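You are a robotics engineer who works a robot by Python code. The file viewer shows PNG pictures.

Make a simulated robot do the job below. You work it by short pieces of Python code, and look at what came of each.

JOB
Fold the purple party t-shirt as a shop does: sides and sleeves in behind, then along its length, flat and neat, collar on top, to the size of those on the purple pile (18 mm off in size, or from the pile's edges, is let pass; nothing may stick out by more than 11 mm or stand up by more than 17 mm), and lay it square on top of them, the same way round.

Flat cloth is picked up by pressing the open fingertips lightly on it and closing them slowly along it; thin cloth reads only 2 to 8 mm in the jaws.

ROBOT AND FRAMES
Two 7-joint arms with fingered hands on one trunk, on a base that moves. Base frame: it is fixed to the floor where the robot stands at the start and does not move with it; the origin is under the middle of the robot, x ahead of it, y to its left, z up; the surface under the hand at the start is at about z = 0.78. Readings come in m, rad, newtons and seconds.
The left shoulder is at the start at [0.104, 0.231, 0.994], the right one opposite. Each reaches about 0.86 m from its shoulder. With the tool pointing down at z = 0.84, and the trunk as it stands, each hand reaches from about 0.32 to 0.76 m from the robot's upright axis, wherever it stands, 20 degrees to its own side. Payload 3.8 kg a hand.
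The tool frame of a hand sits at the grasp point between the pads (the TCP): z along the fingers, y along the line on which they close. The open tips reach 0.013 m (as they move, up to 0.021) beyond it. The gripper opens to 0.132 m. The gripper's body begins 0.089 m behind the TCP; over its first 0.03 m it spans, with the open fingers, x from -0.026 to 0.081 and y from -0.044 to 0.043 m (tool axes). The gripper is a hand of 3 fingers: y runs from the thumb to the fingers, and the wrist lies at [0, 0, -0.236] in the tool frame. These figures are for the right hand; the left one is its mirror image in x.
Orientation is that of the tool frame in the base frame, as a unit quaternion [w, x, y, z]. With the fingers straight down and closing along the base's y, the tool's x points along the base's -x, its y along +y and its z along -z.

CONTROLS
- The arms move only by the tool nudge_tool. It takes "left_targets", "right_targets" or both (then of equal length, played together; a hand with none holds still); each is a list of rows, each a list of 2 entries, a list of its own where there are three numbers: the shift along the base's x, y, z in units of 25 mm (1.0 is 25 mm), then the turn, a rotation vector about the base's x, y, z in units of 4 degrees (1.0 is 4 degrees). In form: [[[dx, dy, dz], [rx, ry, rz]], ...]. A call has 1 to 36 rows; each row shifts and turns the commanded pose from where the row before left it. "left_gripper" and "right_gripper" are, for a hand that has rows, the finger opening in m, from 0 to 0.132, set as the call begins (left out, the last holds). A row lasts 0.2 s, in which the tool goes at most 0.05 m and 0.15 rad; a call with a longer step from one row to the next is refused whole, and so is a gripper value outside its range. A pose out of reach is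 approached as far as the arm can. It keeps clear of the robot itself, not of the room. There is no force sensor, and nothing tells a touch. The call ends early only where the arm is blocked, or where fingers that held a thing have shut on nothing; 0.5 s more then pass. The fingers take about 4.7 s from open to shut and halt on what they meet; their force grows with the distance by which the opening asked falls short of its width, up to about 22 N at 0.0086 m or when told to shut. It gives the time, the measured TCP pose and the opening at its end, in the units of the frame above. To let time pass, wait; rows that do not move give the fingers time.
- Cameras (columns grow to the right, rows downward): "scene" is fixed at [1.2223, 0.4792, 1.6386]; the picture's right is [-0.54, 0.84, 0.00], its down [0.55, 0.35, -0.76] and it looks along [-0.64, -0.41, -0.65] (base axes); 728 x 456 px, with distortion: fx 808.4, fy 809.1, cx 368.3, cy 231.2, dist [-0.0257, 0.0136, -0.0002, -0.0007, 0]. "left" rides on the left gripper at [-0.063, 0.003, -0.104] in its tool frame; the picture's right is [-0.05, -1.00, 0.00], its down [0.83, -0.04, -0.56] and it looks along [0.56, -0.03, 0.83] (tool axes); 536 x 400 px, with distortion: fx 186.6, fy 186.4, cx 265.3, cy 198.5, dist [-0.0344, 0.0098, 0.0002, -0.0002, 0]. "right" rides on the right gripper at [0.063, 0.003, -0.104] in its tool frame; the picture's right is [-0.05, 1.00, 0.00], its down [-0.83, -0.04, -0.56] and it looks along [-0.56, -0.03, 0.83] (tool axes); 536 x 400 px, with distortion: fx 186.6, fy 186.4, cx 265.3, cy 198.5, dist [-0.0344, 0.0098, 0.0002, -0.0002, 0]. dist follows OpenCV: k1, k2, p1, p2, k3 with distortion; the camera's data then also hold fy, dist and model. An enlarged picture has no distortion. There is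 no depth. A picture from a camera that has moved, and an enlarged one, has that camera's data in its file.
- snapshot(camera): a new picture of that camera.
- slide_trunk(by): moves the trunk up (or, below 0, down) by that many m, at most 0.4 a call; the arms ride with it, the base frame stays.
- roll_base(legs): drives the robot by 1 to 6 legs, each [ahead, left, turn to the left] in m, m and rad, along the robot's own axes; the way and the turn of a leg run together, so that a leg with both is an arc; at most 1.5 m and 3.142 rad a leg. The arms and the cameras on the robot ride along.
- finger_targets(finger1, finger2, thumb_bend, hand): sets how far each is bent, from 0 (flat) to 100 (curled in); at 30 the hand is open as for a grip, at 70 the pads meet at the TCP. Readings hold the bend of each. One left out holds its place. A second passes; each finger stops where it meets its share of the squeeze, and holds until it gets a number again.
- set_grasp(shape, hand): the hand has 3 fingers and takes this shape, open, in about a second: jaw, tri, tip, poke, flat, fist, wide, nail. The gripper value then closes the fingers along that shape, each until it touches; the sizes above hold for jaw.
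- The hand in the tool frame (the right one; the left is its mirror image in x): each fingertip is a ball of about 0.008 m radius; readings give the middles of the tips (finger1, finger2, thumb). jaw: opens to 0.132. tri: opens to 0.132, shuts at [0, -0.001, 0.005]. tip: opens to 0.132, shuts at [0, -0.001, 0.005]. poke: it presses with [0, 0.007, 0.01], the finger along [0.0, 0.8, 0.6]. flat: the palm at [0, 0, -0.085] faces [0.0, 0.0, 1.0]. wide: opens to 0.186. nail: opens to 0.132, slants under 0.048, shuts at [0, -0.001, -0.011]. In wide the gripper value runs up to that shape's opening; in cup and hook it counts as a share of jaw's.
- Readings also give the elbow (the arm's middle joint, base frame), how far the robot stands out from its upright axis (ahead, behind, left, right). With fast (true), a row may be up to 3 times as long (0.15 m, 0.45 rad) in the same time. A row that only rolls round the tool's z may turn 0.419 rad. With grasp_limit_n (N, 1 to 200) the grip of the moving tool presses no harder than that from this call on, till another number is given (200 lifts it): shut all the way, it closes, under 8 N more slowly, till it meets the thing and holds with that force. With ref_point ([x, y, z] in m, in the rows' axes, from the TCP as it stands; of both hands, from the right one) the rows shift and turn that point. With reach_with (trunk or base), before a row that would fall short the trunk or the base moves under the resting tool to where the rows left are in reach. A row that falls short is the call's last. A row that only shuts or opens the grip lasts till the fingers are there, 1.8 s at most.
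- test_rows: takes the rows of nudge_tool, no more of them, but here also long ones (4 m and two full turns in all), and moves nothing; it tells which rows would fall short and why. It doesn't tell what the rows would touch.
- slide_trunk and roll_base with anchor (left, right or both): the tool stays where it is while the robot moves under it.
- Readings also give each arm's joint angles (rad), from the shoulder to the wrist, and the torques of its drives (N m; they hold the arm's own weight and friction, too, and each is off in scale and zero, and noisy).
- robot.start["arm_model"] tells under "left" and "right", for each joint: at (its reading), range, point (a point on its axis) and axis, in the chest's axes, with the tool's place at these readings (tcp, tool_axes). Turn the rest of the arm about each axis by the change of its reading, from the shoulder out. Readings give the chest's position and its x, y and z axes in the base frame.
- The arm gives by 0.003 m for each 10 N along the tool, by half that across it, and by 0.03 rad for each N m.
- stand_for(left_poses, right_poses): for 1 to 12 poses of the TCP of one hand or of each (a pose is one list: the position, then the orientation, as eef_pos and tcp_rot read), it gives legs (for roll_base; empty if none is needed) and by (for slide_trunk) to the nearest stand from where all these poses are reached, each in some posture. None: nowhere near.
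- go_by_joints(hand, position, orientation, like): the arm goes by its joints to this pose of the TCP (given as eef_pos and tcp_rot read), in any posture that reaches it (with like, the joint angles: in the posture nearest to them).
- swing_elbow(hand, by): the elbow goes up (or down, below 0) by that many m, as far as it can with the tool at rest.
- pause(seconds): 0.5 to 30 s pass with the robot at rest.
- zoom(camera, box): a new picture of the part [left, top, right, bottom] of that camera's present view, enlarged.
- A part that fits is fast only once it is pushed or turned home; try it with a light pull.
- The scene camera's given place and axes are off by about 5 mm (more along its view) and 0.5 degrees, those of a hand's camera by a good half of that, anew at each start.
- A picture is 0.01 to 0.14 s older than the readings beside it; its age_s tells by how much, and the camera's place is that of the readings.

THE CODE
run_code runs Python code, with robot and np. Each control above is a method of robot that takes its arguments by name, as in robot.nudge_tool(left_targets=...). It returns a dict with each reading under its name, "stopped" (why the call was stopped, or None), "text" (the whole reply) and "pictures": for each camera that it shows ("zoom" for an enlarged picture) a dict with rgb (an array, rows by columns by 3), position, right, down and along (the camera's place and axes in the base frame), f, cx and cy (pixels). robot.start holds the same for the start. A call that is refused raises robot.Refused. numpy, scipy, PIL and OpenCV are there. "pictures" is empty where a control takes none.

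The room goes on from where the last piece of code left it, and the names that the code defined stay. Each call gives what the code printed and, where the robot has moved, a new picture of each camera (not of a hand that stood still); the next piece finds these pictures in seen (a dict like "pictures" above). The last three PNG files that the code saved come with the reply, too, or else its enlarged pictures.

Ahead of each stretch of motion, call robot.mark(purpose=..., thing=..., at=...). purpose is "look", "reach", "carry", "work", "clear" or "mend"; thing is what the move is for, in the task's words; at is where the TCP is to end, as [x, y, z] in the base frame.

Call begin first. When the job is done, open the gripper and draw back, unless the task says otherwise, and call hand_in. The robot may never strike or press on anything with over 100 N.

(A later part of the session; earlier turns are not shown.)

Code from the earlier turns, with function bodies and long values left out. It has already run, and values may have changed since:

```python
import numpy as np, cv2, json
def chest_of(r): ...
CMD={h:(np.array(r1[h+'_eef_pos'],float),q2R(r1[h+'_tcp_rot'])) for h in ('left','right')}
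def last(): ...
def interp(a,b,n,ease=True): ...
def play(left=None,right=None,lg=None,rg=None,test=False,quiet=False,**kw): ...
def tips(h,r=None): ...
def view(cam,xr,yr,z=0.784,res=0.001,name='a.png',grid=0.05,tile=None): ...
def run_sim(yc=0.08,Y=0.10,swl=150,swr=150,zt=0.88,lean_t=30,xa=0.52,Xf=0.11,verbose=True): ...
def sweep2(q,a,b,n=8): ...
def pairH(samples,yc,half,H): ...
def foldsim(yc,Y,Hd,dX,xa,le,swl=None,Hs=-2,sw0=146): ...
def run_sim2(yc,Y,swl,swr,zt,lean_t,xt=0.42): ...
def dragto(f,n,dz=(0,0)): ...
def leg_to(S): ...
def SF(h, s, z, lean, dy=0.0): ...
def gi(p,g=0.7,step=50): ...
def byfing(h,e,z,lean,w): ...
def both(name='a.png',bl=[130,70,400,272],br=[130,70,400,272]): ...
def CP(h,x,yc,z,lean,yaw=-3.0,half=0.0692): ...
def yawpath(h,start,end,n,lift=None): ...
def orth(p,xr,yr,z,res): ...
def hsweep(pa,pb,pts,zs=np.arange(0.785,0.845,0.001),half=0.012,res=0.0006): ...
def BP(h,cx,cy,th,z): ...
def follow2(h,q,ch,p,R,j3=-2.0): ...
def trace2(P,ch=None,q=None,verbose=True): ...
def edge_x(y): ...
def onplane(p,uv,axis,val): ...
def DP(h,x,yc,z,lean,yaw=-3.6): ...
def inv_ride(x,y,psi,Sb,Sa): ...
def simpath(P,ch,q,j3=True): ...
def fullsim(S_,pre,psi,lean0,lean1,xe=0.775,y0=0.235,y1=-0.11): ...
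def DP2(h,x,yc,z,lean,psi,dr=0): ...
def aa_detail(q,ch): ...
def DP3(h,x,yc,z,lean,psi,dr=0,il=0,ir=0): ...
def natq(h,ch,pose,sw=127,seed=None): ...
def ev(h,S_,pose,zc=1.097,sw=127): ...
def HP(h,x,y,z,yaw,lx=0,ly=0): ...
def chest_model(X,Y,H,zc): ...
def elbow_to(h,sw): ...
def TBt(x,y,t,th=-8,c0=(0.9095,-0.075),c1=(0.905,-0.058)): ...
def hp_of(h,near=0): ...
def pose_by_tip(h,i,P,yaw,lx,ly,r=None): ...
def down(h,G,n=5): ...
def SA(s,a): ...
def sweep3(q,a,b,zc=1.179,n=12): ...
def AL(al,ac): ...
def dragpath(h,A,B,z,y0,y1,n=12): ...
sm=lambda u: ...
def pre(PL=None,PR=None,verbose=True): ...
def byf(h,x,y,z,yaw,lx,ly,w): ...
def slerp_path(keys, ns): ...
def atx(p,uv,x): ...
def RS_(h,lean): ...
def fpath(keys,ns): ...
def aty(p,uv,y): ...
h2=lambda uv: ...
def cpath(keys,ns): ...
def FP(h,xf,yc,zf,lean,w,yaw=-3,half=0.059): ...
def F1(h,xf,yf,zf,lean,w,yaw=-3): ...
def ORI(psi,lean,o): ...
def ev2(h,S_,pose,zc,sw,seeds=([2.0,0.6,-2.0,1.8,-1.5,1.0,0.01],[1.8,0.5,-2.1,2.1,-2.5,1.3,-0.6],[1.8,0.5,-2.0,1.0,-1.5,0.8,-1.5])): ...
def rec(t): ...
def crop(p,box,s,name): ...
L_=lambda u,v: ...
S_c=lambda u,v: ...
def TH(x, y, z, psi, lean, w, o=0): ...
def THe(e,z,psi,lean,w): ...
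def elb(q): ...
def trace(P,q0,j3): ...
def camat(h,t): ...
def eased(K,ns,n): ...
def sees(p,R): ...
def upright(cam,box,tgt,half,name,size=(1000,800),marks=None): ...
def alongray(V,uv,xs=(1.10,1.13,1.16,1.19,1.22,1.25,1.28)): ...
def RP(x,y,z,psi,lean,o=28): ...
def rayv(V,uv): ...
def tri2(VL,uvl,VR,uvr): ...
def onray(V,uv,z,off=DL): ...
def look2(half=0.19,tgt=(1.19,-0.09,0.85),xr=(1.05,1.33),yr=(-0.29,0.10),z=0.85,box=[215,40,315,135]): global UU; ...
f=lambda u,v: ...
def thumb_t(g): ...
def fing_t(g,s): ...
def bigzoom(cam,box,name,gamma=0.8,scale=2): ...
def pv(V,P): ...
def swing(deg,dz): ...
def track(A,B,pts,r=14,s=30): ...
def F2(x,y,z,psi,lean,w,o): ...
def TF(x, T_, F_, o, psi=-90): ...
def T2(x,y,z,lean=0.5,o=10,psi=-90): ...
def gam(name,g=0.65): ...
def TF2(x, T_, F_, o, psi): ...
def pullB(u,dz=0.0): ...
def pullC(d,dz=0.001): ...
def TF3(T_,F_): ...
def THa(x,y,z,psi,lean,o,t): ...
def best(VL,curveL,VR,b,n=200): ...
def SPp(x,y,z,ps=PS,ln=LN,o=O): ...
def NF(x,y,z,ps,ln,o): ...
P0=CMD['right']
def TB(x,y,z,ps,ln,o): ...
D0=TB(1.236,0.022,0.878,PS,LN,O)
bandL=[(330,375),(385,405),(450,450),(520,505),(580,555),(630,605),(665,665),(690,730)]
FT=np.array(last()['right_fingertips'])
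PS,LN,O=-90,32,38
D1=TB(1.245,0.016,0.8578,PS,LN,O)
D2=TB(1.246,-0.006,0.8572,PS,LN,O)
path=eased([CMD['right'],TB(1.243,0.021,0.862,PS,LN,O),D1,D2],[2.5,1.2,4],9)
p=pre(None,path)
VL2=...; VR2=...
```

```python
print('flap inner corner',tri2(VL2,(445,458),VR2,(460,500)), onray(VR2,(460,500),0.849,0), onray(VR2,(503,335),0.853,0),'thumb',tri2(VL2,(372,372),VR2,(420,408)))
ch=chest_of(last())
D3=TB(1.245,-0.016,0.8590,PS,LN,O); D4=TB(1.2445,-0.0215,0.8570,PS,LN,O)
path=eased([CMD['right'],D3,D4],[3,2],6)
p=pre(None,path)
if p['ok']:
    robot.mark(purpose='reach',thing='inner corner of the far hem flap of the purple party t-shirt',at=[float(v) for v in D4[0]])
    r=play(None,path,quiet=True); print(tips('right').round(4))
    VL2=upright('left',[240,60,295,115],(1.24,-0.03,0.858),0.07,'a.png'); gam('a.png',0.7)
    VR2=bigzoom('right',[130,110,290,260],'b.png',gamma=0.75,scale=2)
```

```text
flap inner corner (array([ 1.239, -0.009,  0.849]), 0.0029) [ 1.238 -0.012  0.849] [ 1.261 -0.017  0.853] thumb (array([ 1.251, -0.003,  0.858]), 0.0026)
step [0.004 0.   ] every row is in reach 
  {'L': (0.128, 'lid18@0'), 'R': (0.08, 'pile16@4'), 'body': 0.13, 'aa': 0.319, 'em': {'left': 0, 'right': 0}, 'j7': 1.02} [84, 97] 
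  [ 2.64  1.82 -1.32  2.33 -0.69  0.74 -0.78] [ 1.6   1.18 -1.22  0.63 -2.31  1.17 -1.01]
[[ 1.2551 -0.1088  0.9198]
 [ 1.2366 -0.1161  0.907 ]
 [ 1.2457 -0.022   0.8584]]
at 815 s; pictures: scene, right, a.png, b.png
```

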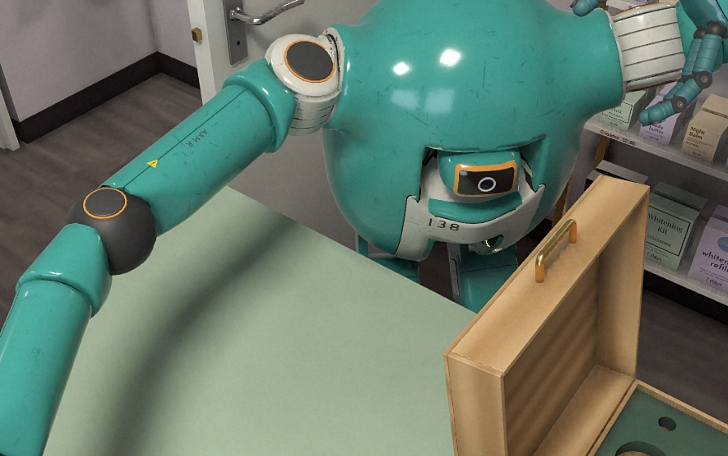

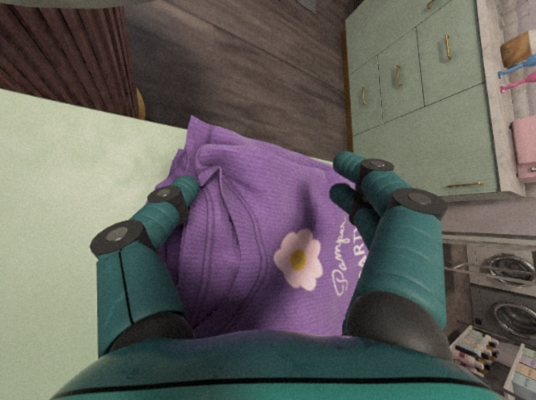

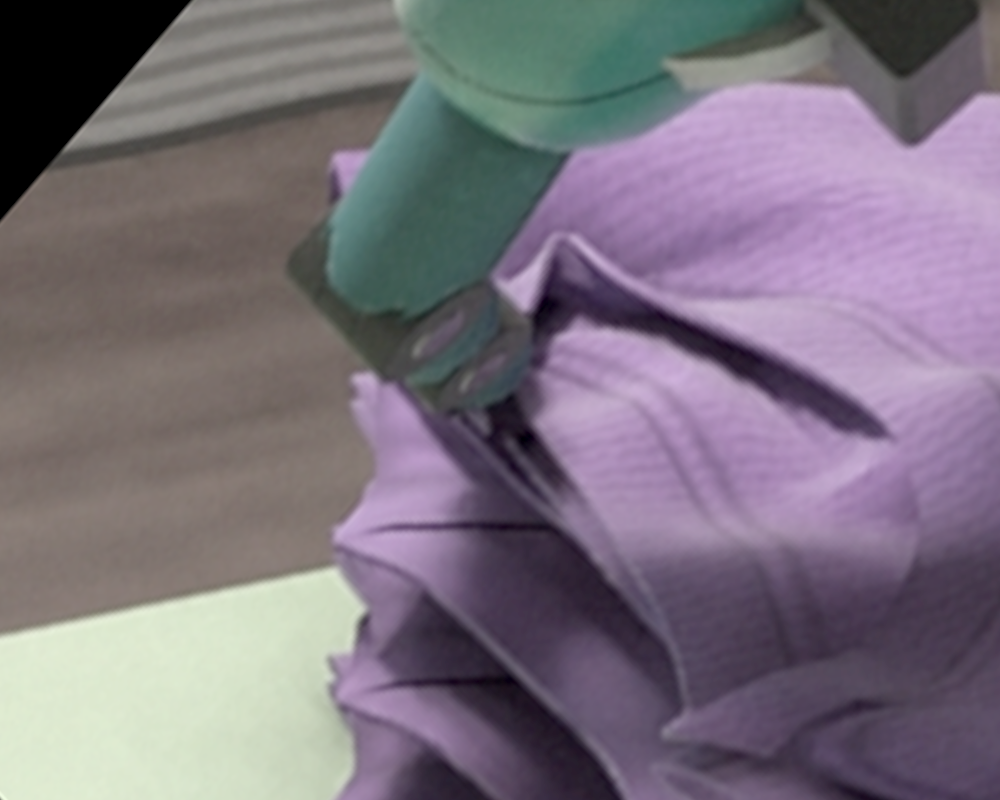

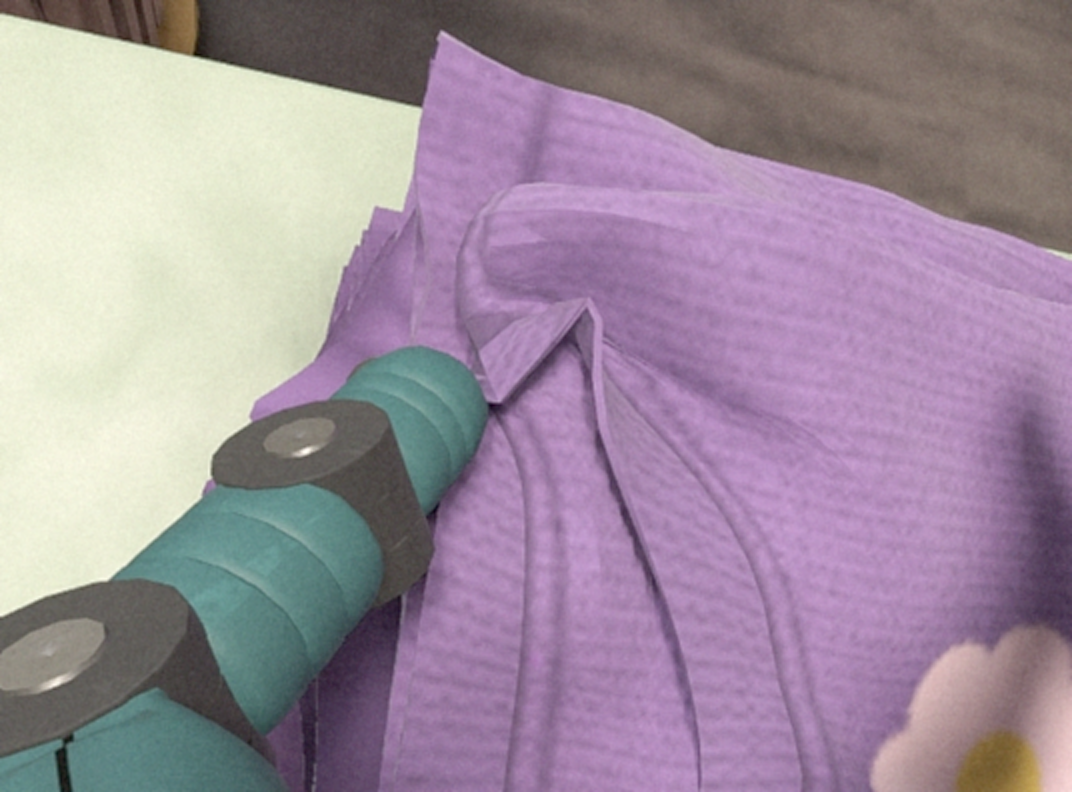

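```python
print('flap edge',onray(VR2,(414,335),0.851,0),onray(VR2,(420,240),0.853,0),'corner',onray(VR2,(441,33),0.865,0),'thumb',onray(VR2,(420,408),0.858,0))
view('right',(1.15,1.35),(-0.27,0.05),z=0.856,res=0.0003,name='b.png')
ch=chest_of(last())
D5=TB(1.2435,-0.0225,0.8553,PS,LN,O); D6=TB(1.231,-0.020,0.8553,PS,LN,O)
path=interp(CMD['right'],D5,2)+interp(D5,D6,5)
p=pre(None,path)
if p['ok']:
    robot.mark(purpose='work',thing='far hem flap of the purple party t-shirt',at=[float(v) for v in D6[0]])
    r=play(None,path,quiet=True); print(tips('right').round(4))
    VL2=upright('left',[240,60,295,115],(1.24,-0.03,0.858),0.07,'a.png'); gam('a.png',0.7)
    view('right',(1.15,1.35),(-0.27,0.05),z=0.856,res=0.0003,name='c.png')
```

```text
flap edge [ 1.259 -0.021  0.851] [ 1.272 -0.022  0.853] corner [ 1.296 -0.023  0.865] thumb [ 1.248 -0.021  0.858]
step [0.003 0.   ] every row is in reach 
  {'L': (0.128, 'lid18@0'), 'R': (0.078, 'pile16@1'), 'body': 0.13, 'aa': 0.319, 'em': {'left': 0, 'right': 0}, 'j7': 1.0} [84, 98] 
  [ 2.64  1.82 -1.32  2.33 -0.69  0.74 -0.78] [ 1.57  1.24 -1.22  0.79 -2.31  1.22 -0.93]
[[ 1.2422 -0.1076  0.9176]
 [ 1.2237 -0.1149  0.9047]
 [ 1.2328 -0.0208  0.8561]]
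at 817 s; pictures: scene, right, b.png, a.png, c.png
```

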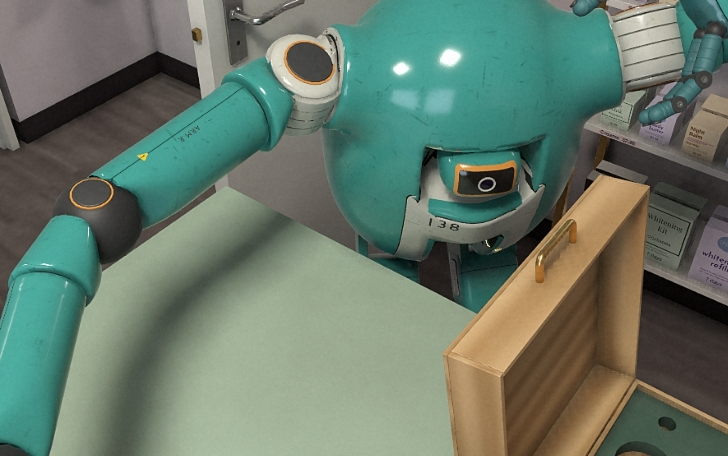

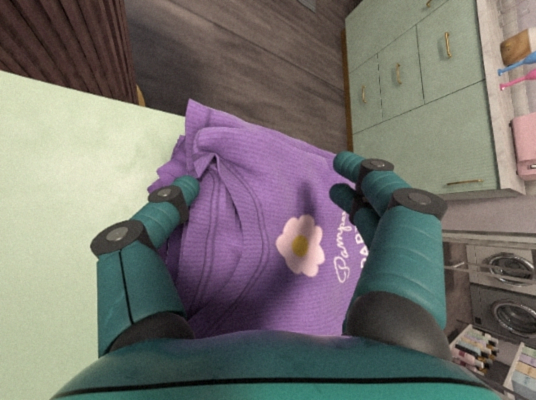

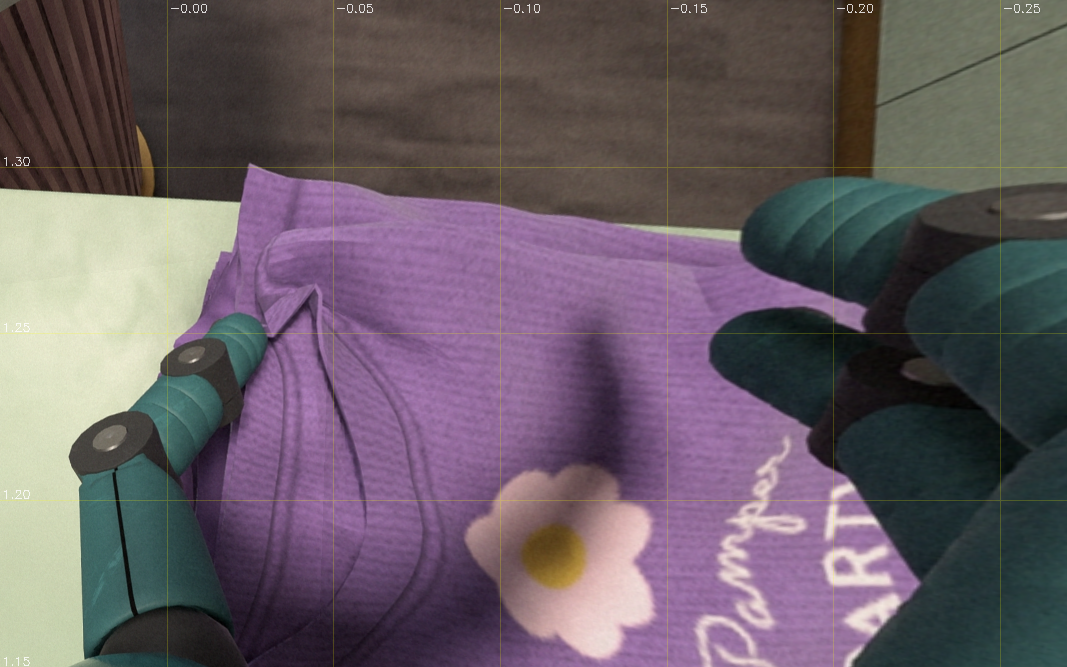

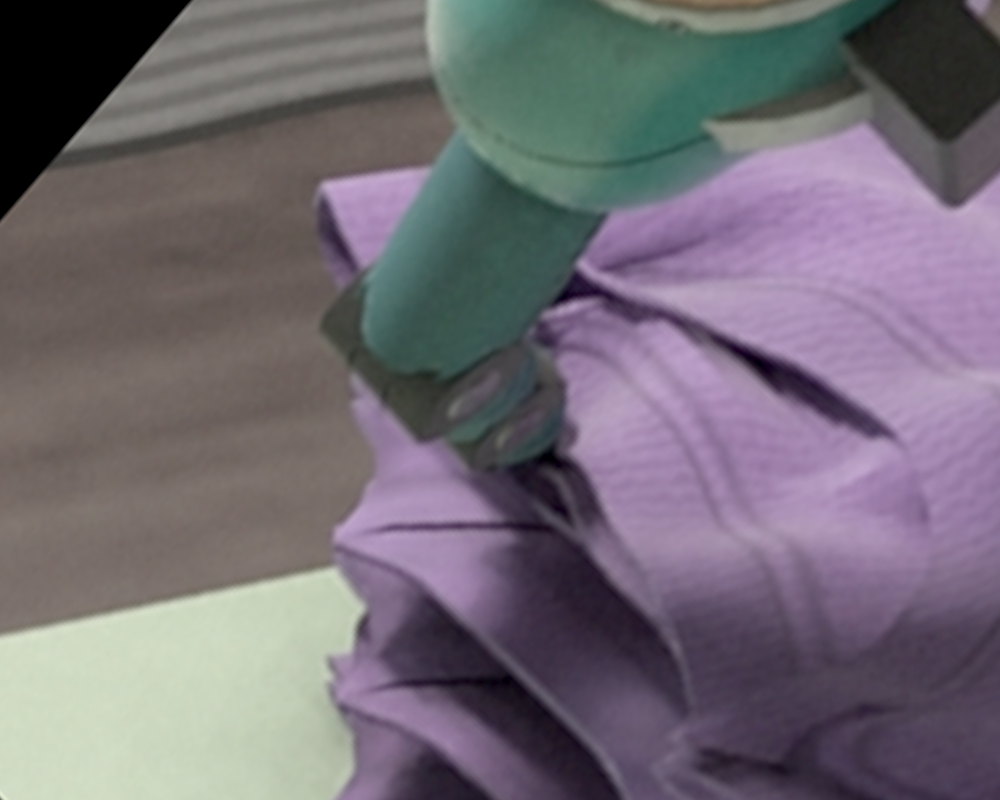

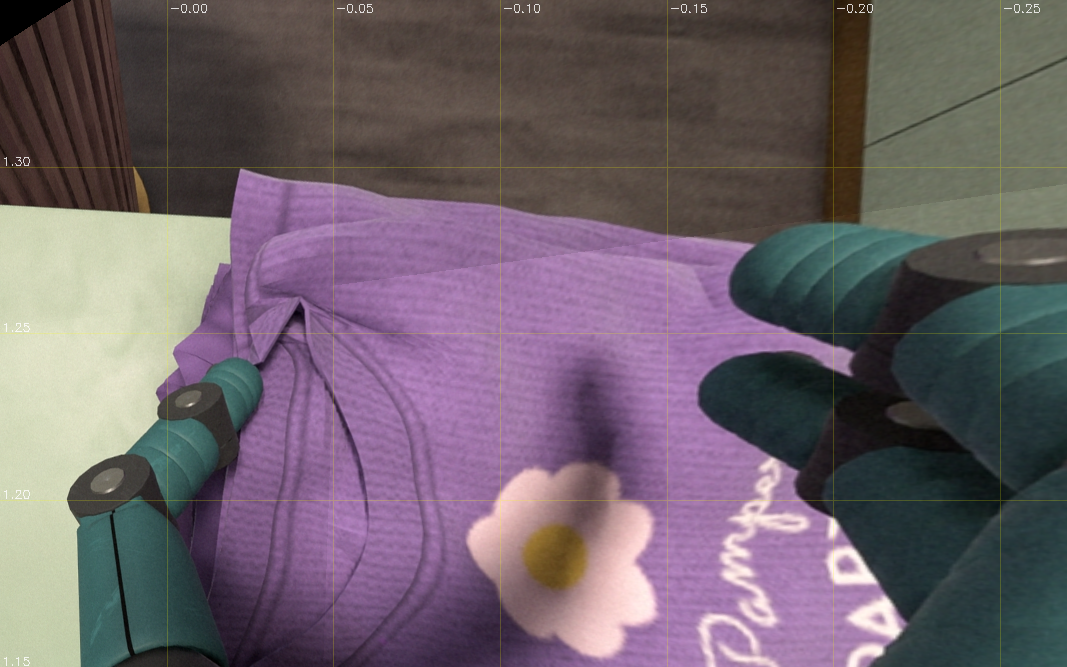

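```python
ch=chest_of(last())
D7=TB(1.216,-0.021,0.8548,PS,LN,O)
path=interp(CMD['right'],D7,6)
p=pre(None,path)
if p['ok']:
    robot.mark(purpose='work',thing='far hem flap of the purple party t-shirt',at=[float(v) for v in D7[0]])
    r=play(None,path,quiet=True); print(tips('right').round(4))
    VL2=upright('left',[240,60,295,115],(1.24,-0.03,0.858),0.07,'a.png'); gam('a.png',0.7)
    VR2=bigzoom('right',[130,70,290,260],'b.png',gamma=0.75,scale=2)
    view('right',(1.15,1.35),(-0.27,0.05),z=0.856,res=0.0003,name='c.png')
```

```text
step [0.003 0.   ] every row is in reach 
  {'L': (0.128, 'lid18@0'), 'R': (0.078, 'pile16@0'), 'body': 0.13, 'aa': 0.319, 'em': {'left': 0, 'right': 0}, 'j7': 0.92} [84, 99] 
  [ 2.64  1.82 -1.32  2.33 -0.69  0.74 -0.78] [ 1.55  1.31 -1.22  0.93 -2.32  1.27 -0.86]
[[ 1.227  -0.1088  0.9173]
 [ 1.2085 -0.1161  0.9044]
 [ 1.2176 -0.022   0.8558]]
at 818 s; pictures: scene, right, a.png, b.png, c.png
```

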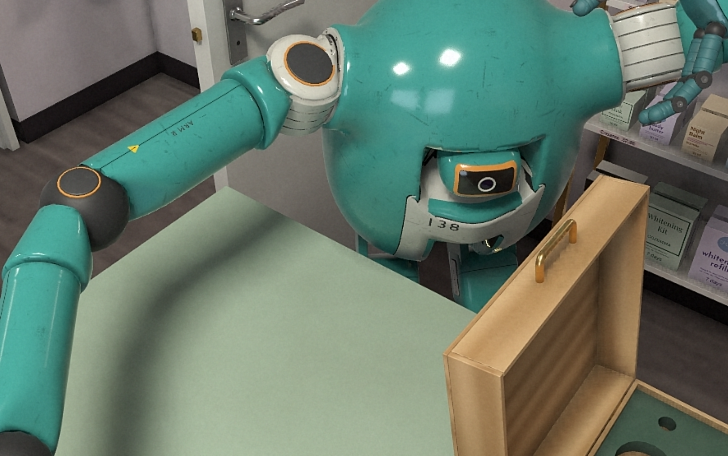

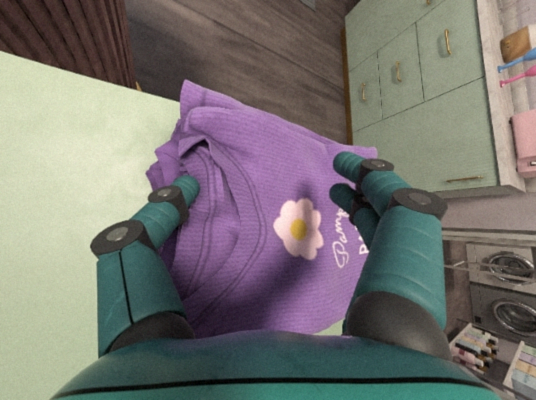

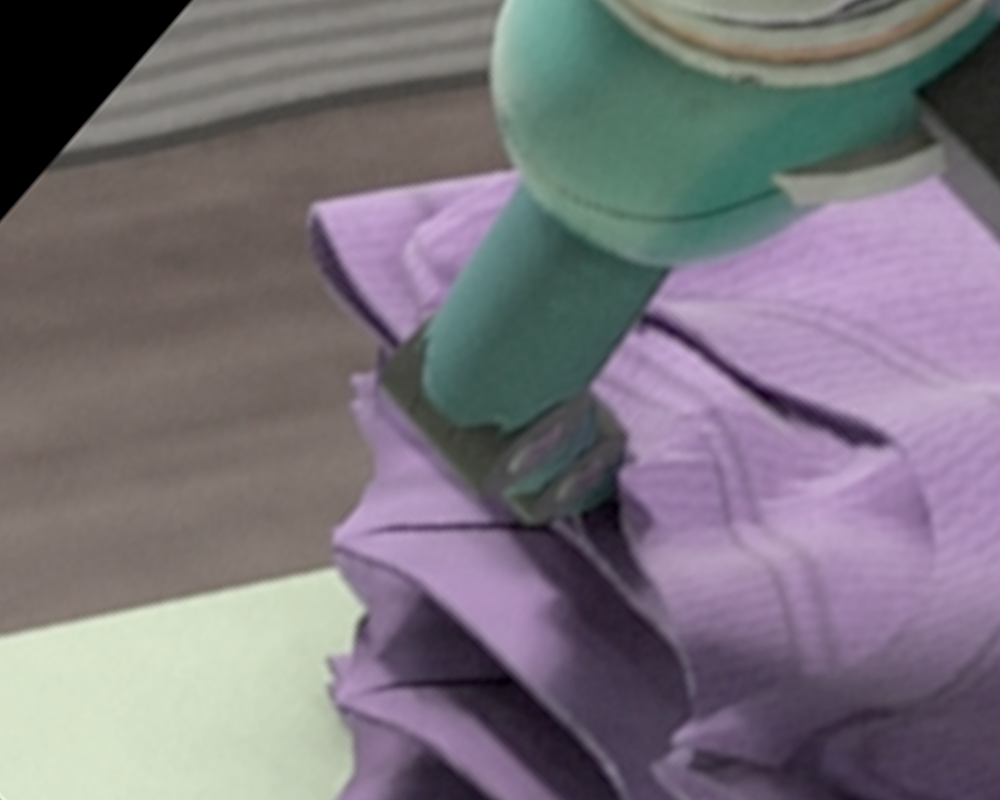

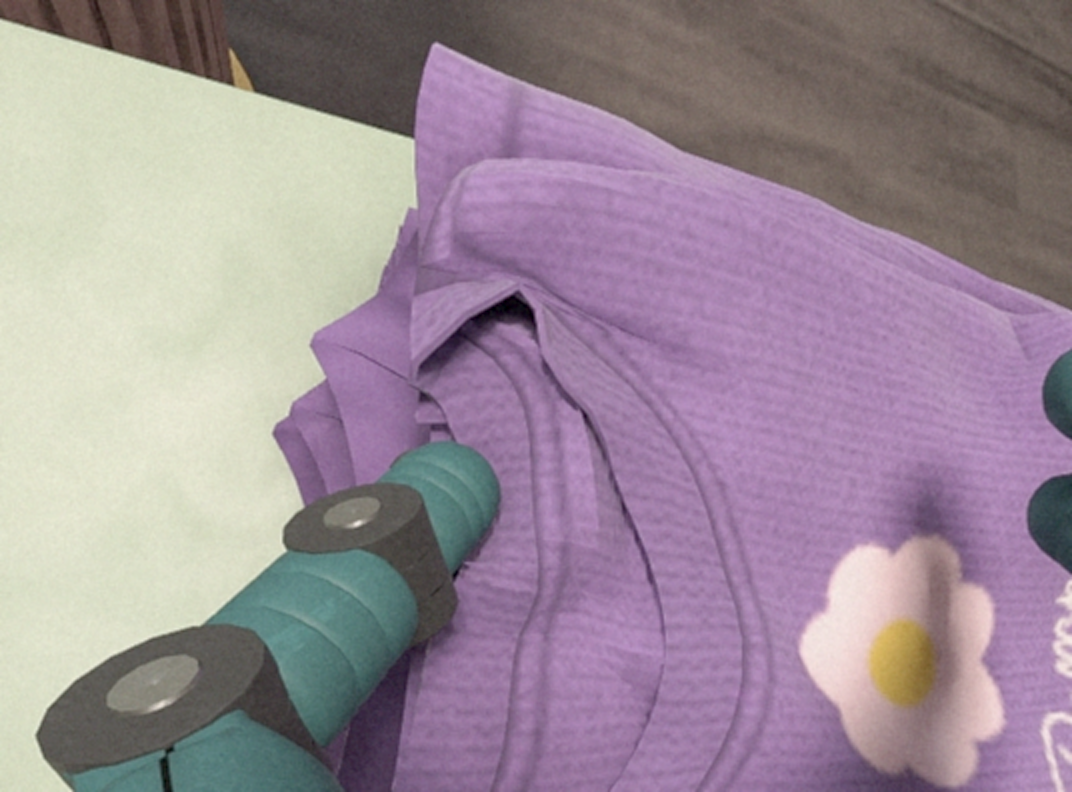

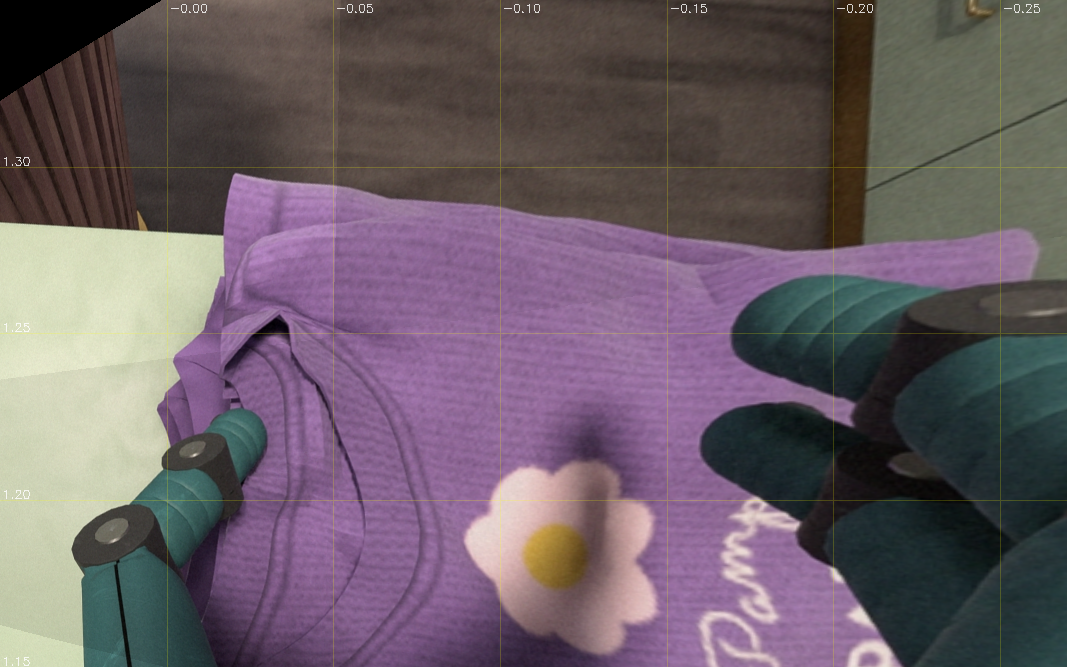

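```python
ch=chest_of(last())
E1=TB(1.222,-0.024,0.8592,PS,LN,O); E2=TB(1.237,-0.0295,0.8592,PS,LN,O); E3=TB(1.2385,-0.030,0.8535,PS,LN,O)
path=eased([CMD['right'],E1,E2],[1.5,3],6)+interp(E2,E3,3)
p=pre(None,path)
if p['ok']:
    robot.mark(purpose='mend',thing='far hem flap of the purple party t-shirt',at=[float(v) for v in E3[0]])
    r=play(None,path,quiet=True); print(tips('right').round(4), r['right_opening'], np.round(r['right_fingertips'][2],4))
    VL2=upright('left',[240,60,295,115],(1.24,-0.03,0.858),0.07,'a.png'); gam('a.png',0.7)
    VR2=bigzoom('right',[130,110,290,260],'b.png',gamma=0.75,scale=2)
    view('right',(1.15,1.35),(-0.27,0.05),z=0.852,res=0.0003,name='c.png')
```

```text
step [0.006 0.   ] every row is in reach 
  {'L': (0.128, 'lid18@0'), 'R': (0.076, 'pile16@8'), 'body': 0.13, 'aa': 0.319, 'em': {'left': 0, 'right': 0}, 'j7': 0.97} [84, 98] 
  [ 2.64  1.82 -1.32  2.33 -0.69  0.74 -0.78] [ 1.57  1.23 -1.22  0.73 -2.3   1.19 -0.97]
[[ 1.2494 -0.1168  0.9168]
 [ 1.2308 -0.124   0.9039]
 [ 1.2398 -0.0298  0.8557]] 0.0901 [ 0.0005 -0.0531  0.004 ]
at 821 s; pictures: scene, right, a.png, b.png, c.png
```

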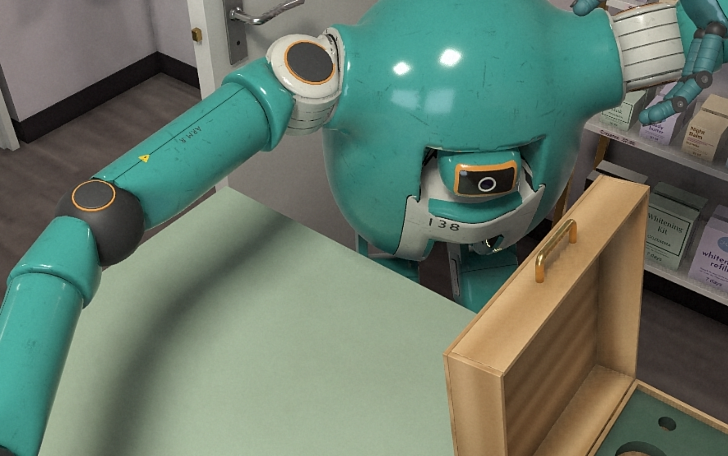

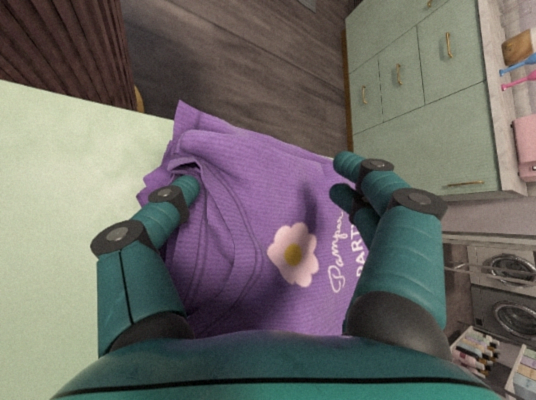

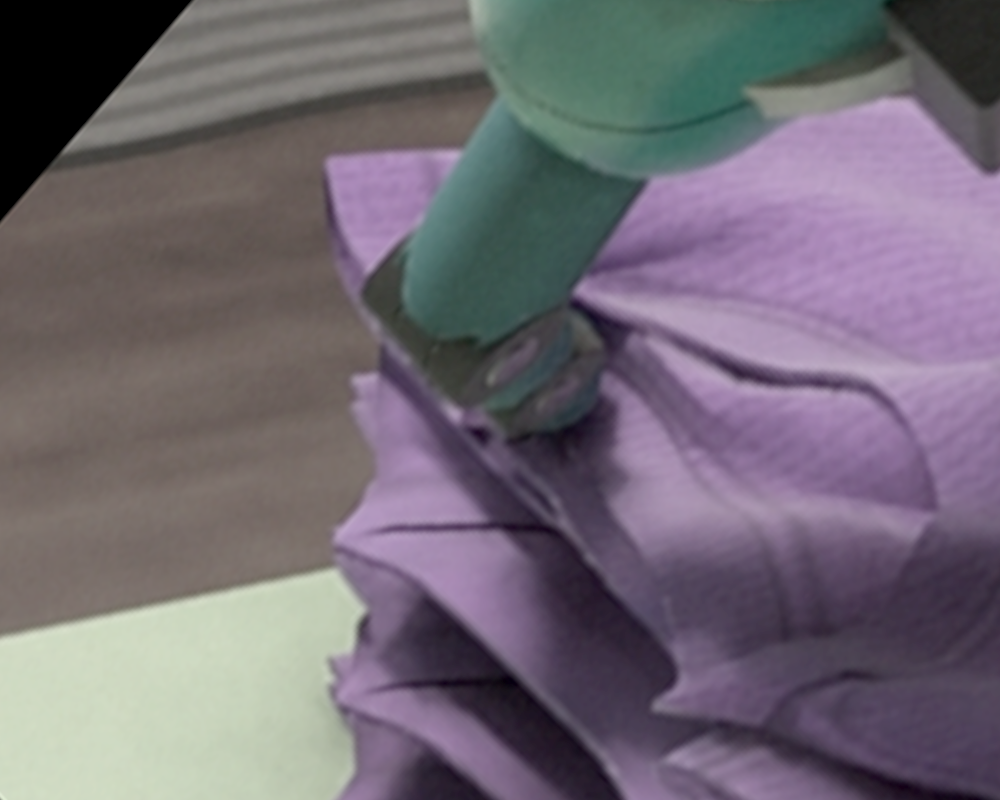

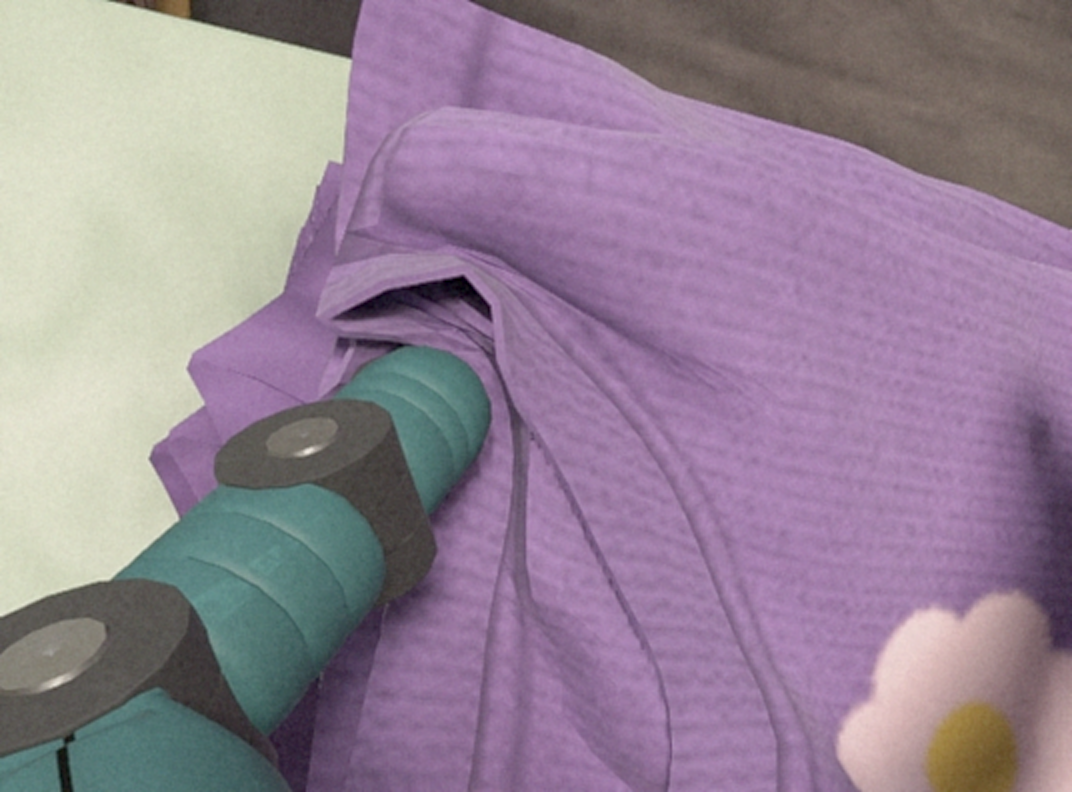

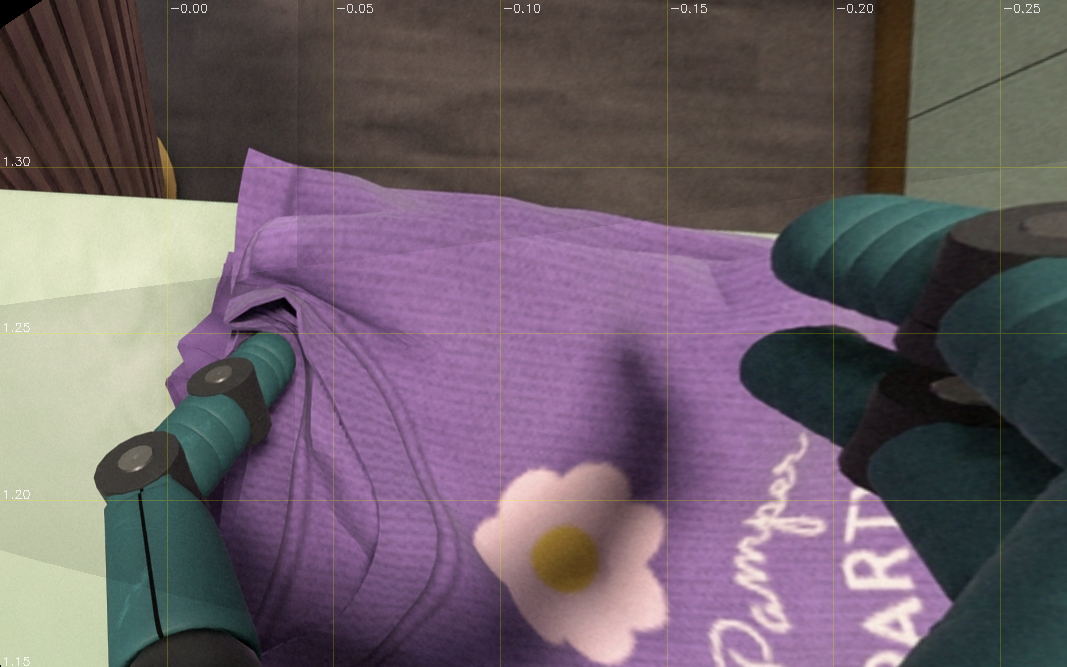

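```python
ch=chest_of(last())
E4=TB(1.2255,-0.026,0.8537,PS,LN,O)
path=interp(CMD['right'],E4,6)
p=pre(None,path)
if p['ok']:
    robot.mark(purpose='work',thing='far hem flap of the purple party t-shirt',at=[float(v) for v in E4[0]])
    r=play(None,path,quiet=True); print(tips('right').round(4), r['right_opening'], np.round(r['right_fingertips'][2],4))
    VL2=upright('left',[240,60,295,115],(1.24,-0.03,0.858),0.07,'a.png'); gam('a.png',0.7)
    VR2=bigzoom('right',[130,90,290,260],'b.png',gamma=0.75,scale=2)
    view('right',(1.15,1.35),(-0.27,0.05),z=0.852,res=0.0003,name='c.png')
```

```text
step [0.003 0.   ] every row is in reach 
  {'L': (0.128, 'lid18@0'), 'R': (0.076, 'pile16@0'), 'body': 0.13, 'aa': 0.319, 'em': {'left': 0, 'right': 0}, 'j7': 0.96} [84, 99] 
  [ 2.64  1.82 -1.32  2.33 -0.69  0.74 -0.78] [ 1.55  1.28 -1.22  0.86 -2.31  1.23 -0.9 ]
[[ 1.2368 -0.1139  0.9164]
 [ 1.2182 -0.1211  0.9036]
 [ 1.2275 -0.027   0.8551]] 0.0901 [ 0.0005 -0.0531  0.004 ]
at 822 s; pictures: scene, right, a.png, b.png, c.png
```

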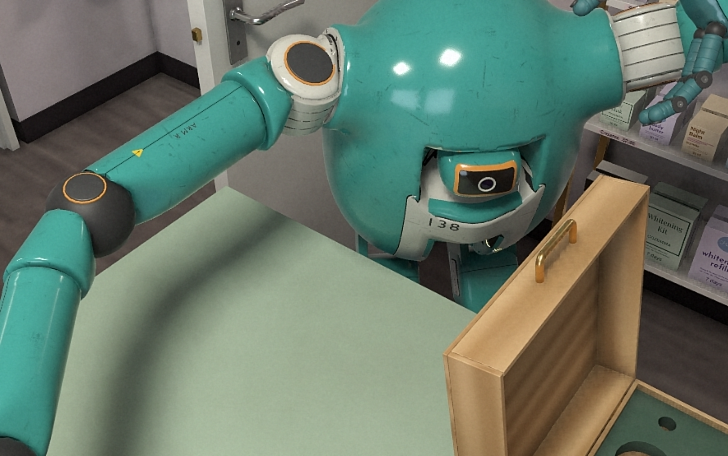

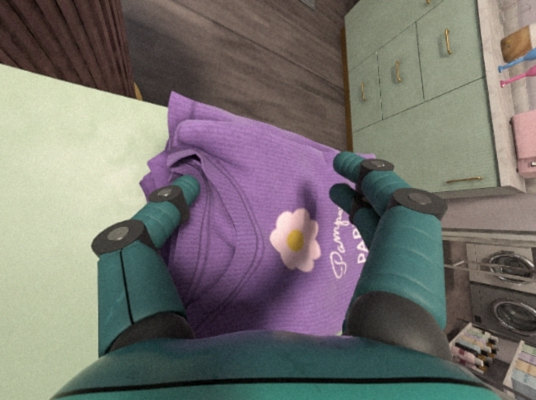

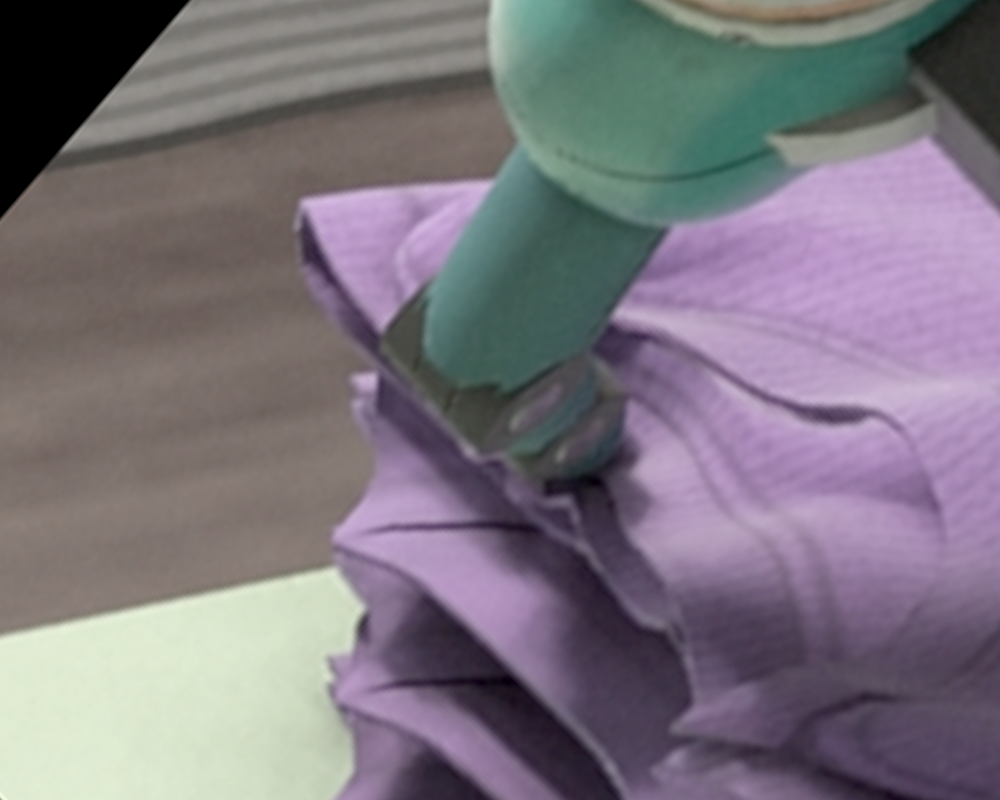

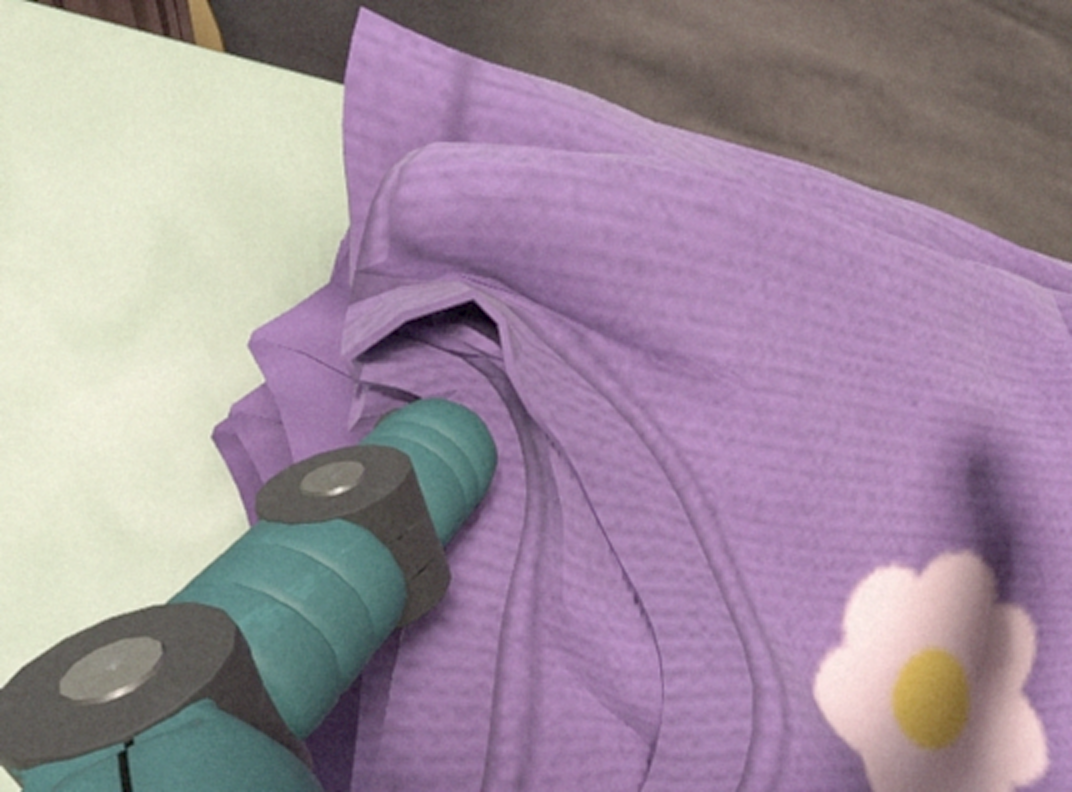

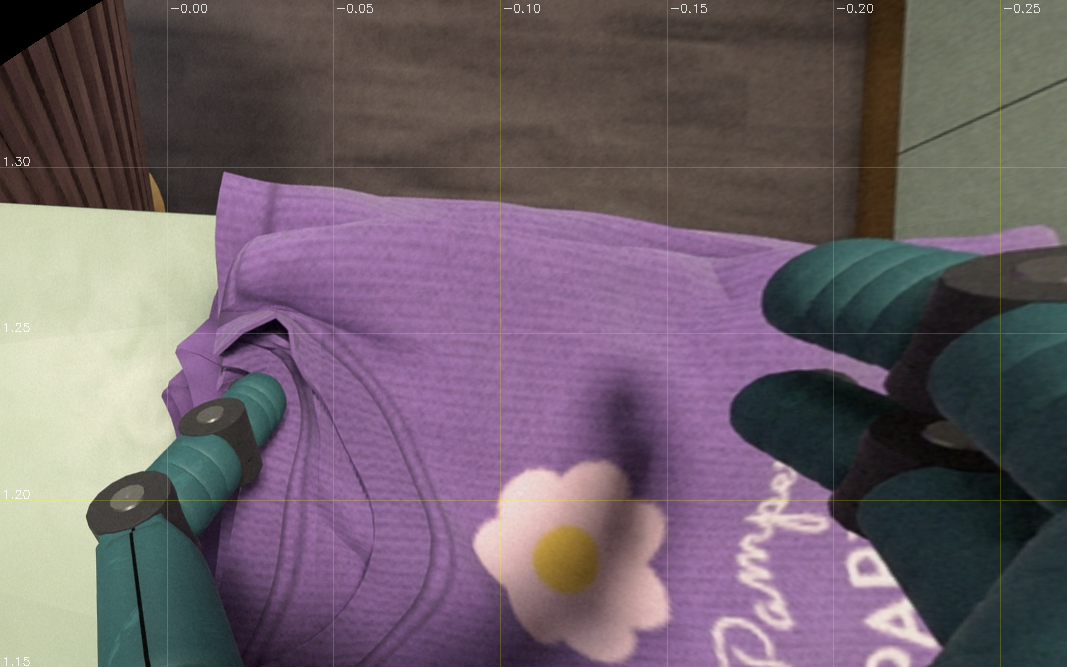

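```python
ch=chest_of(last())
E5=TB(1.2115,-0.0235,0.8539,PS,LN,O)
path=interp(CMD['right'],E5,6)
p=pre(None,path)
if p['ok']:
    robot.mark(purpose='work',thing='far hem flap of the purple party t-shirt',at=[float(v) for v in E5[0]])
    r=play(None,path,quiet=True); print(tips('right').round(4), r['right_opening'], np.round(r['right_fingertips'][2],4))
    VL2=upright('left',[240,60,295,115],(1.24,-0.03,0.858),0.07,'a.png'); gam('a.png',0.7)
    VR2=bigzoom('right',[130,60,290,260],'b.png',gamma=0.75,scale=2)
    view('right',(1.15,1.35),(-0.27,0.05),z=0.852,res=0.0003,name='c.png')
```

```text
step [0.003 0.   ] every row is in reach 
  {'L': (0.128, 'lid18@0'), 'R': (0.077, 'pile16@0'), 'body': 0.13, 'aa': 0.319, 'em': {'left': 0, 'right': 0}, 'j7': 0.89} [84, 100] 
  [ 2.64  1.82 -1.32  2.33 -0.69  0.74 -0.78] [ 1.54  1.33 -1.22  0.97 -2.31  1.28 -0.84]
[[ 1.2221 -0.1108  0.9167]
 [ 1.2035 -0.1181  0.9039]
 [ 1.2128 -0.024   0.8554]] 0.0901 [ 0.0005 -0.0531  0.004 ]
at 825 s; pictures: scene, right, a.png, b.png, c.png
```

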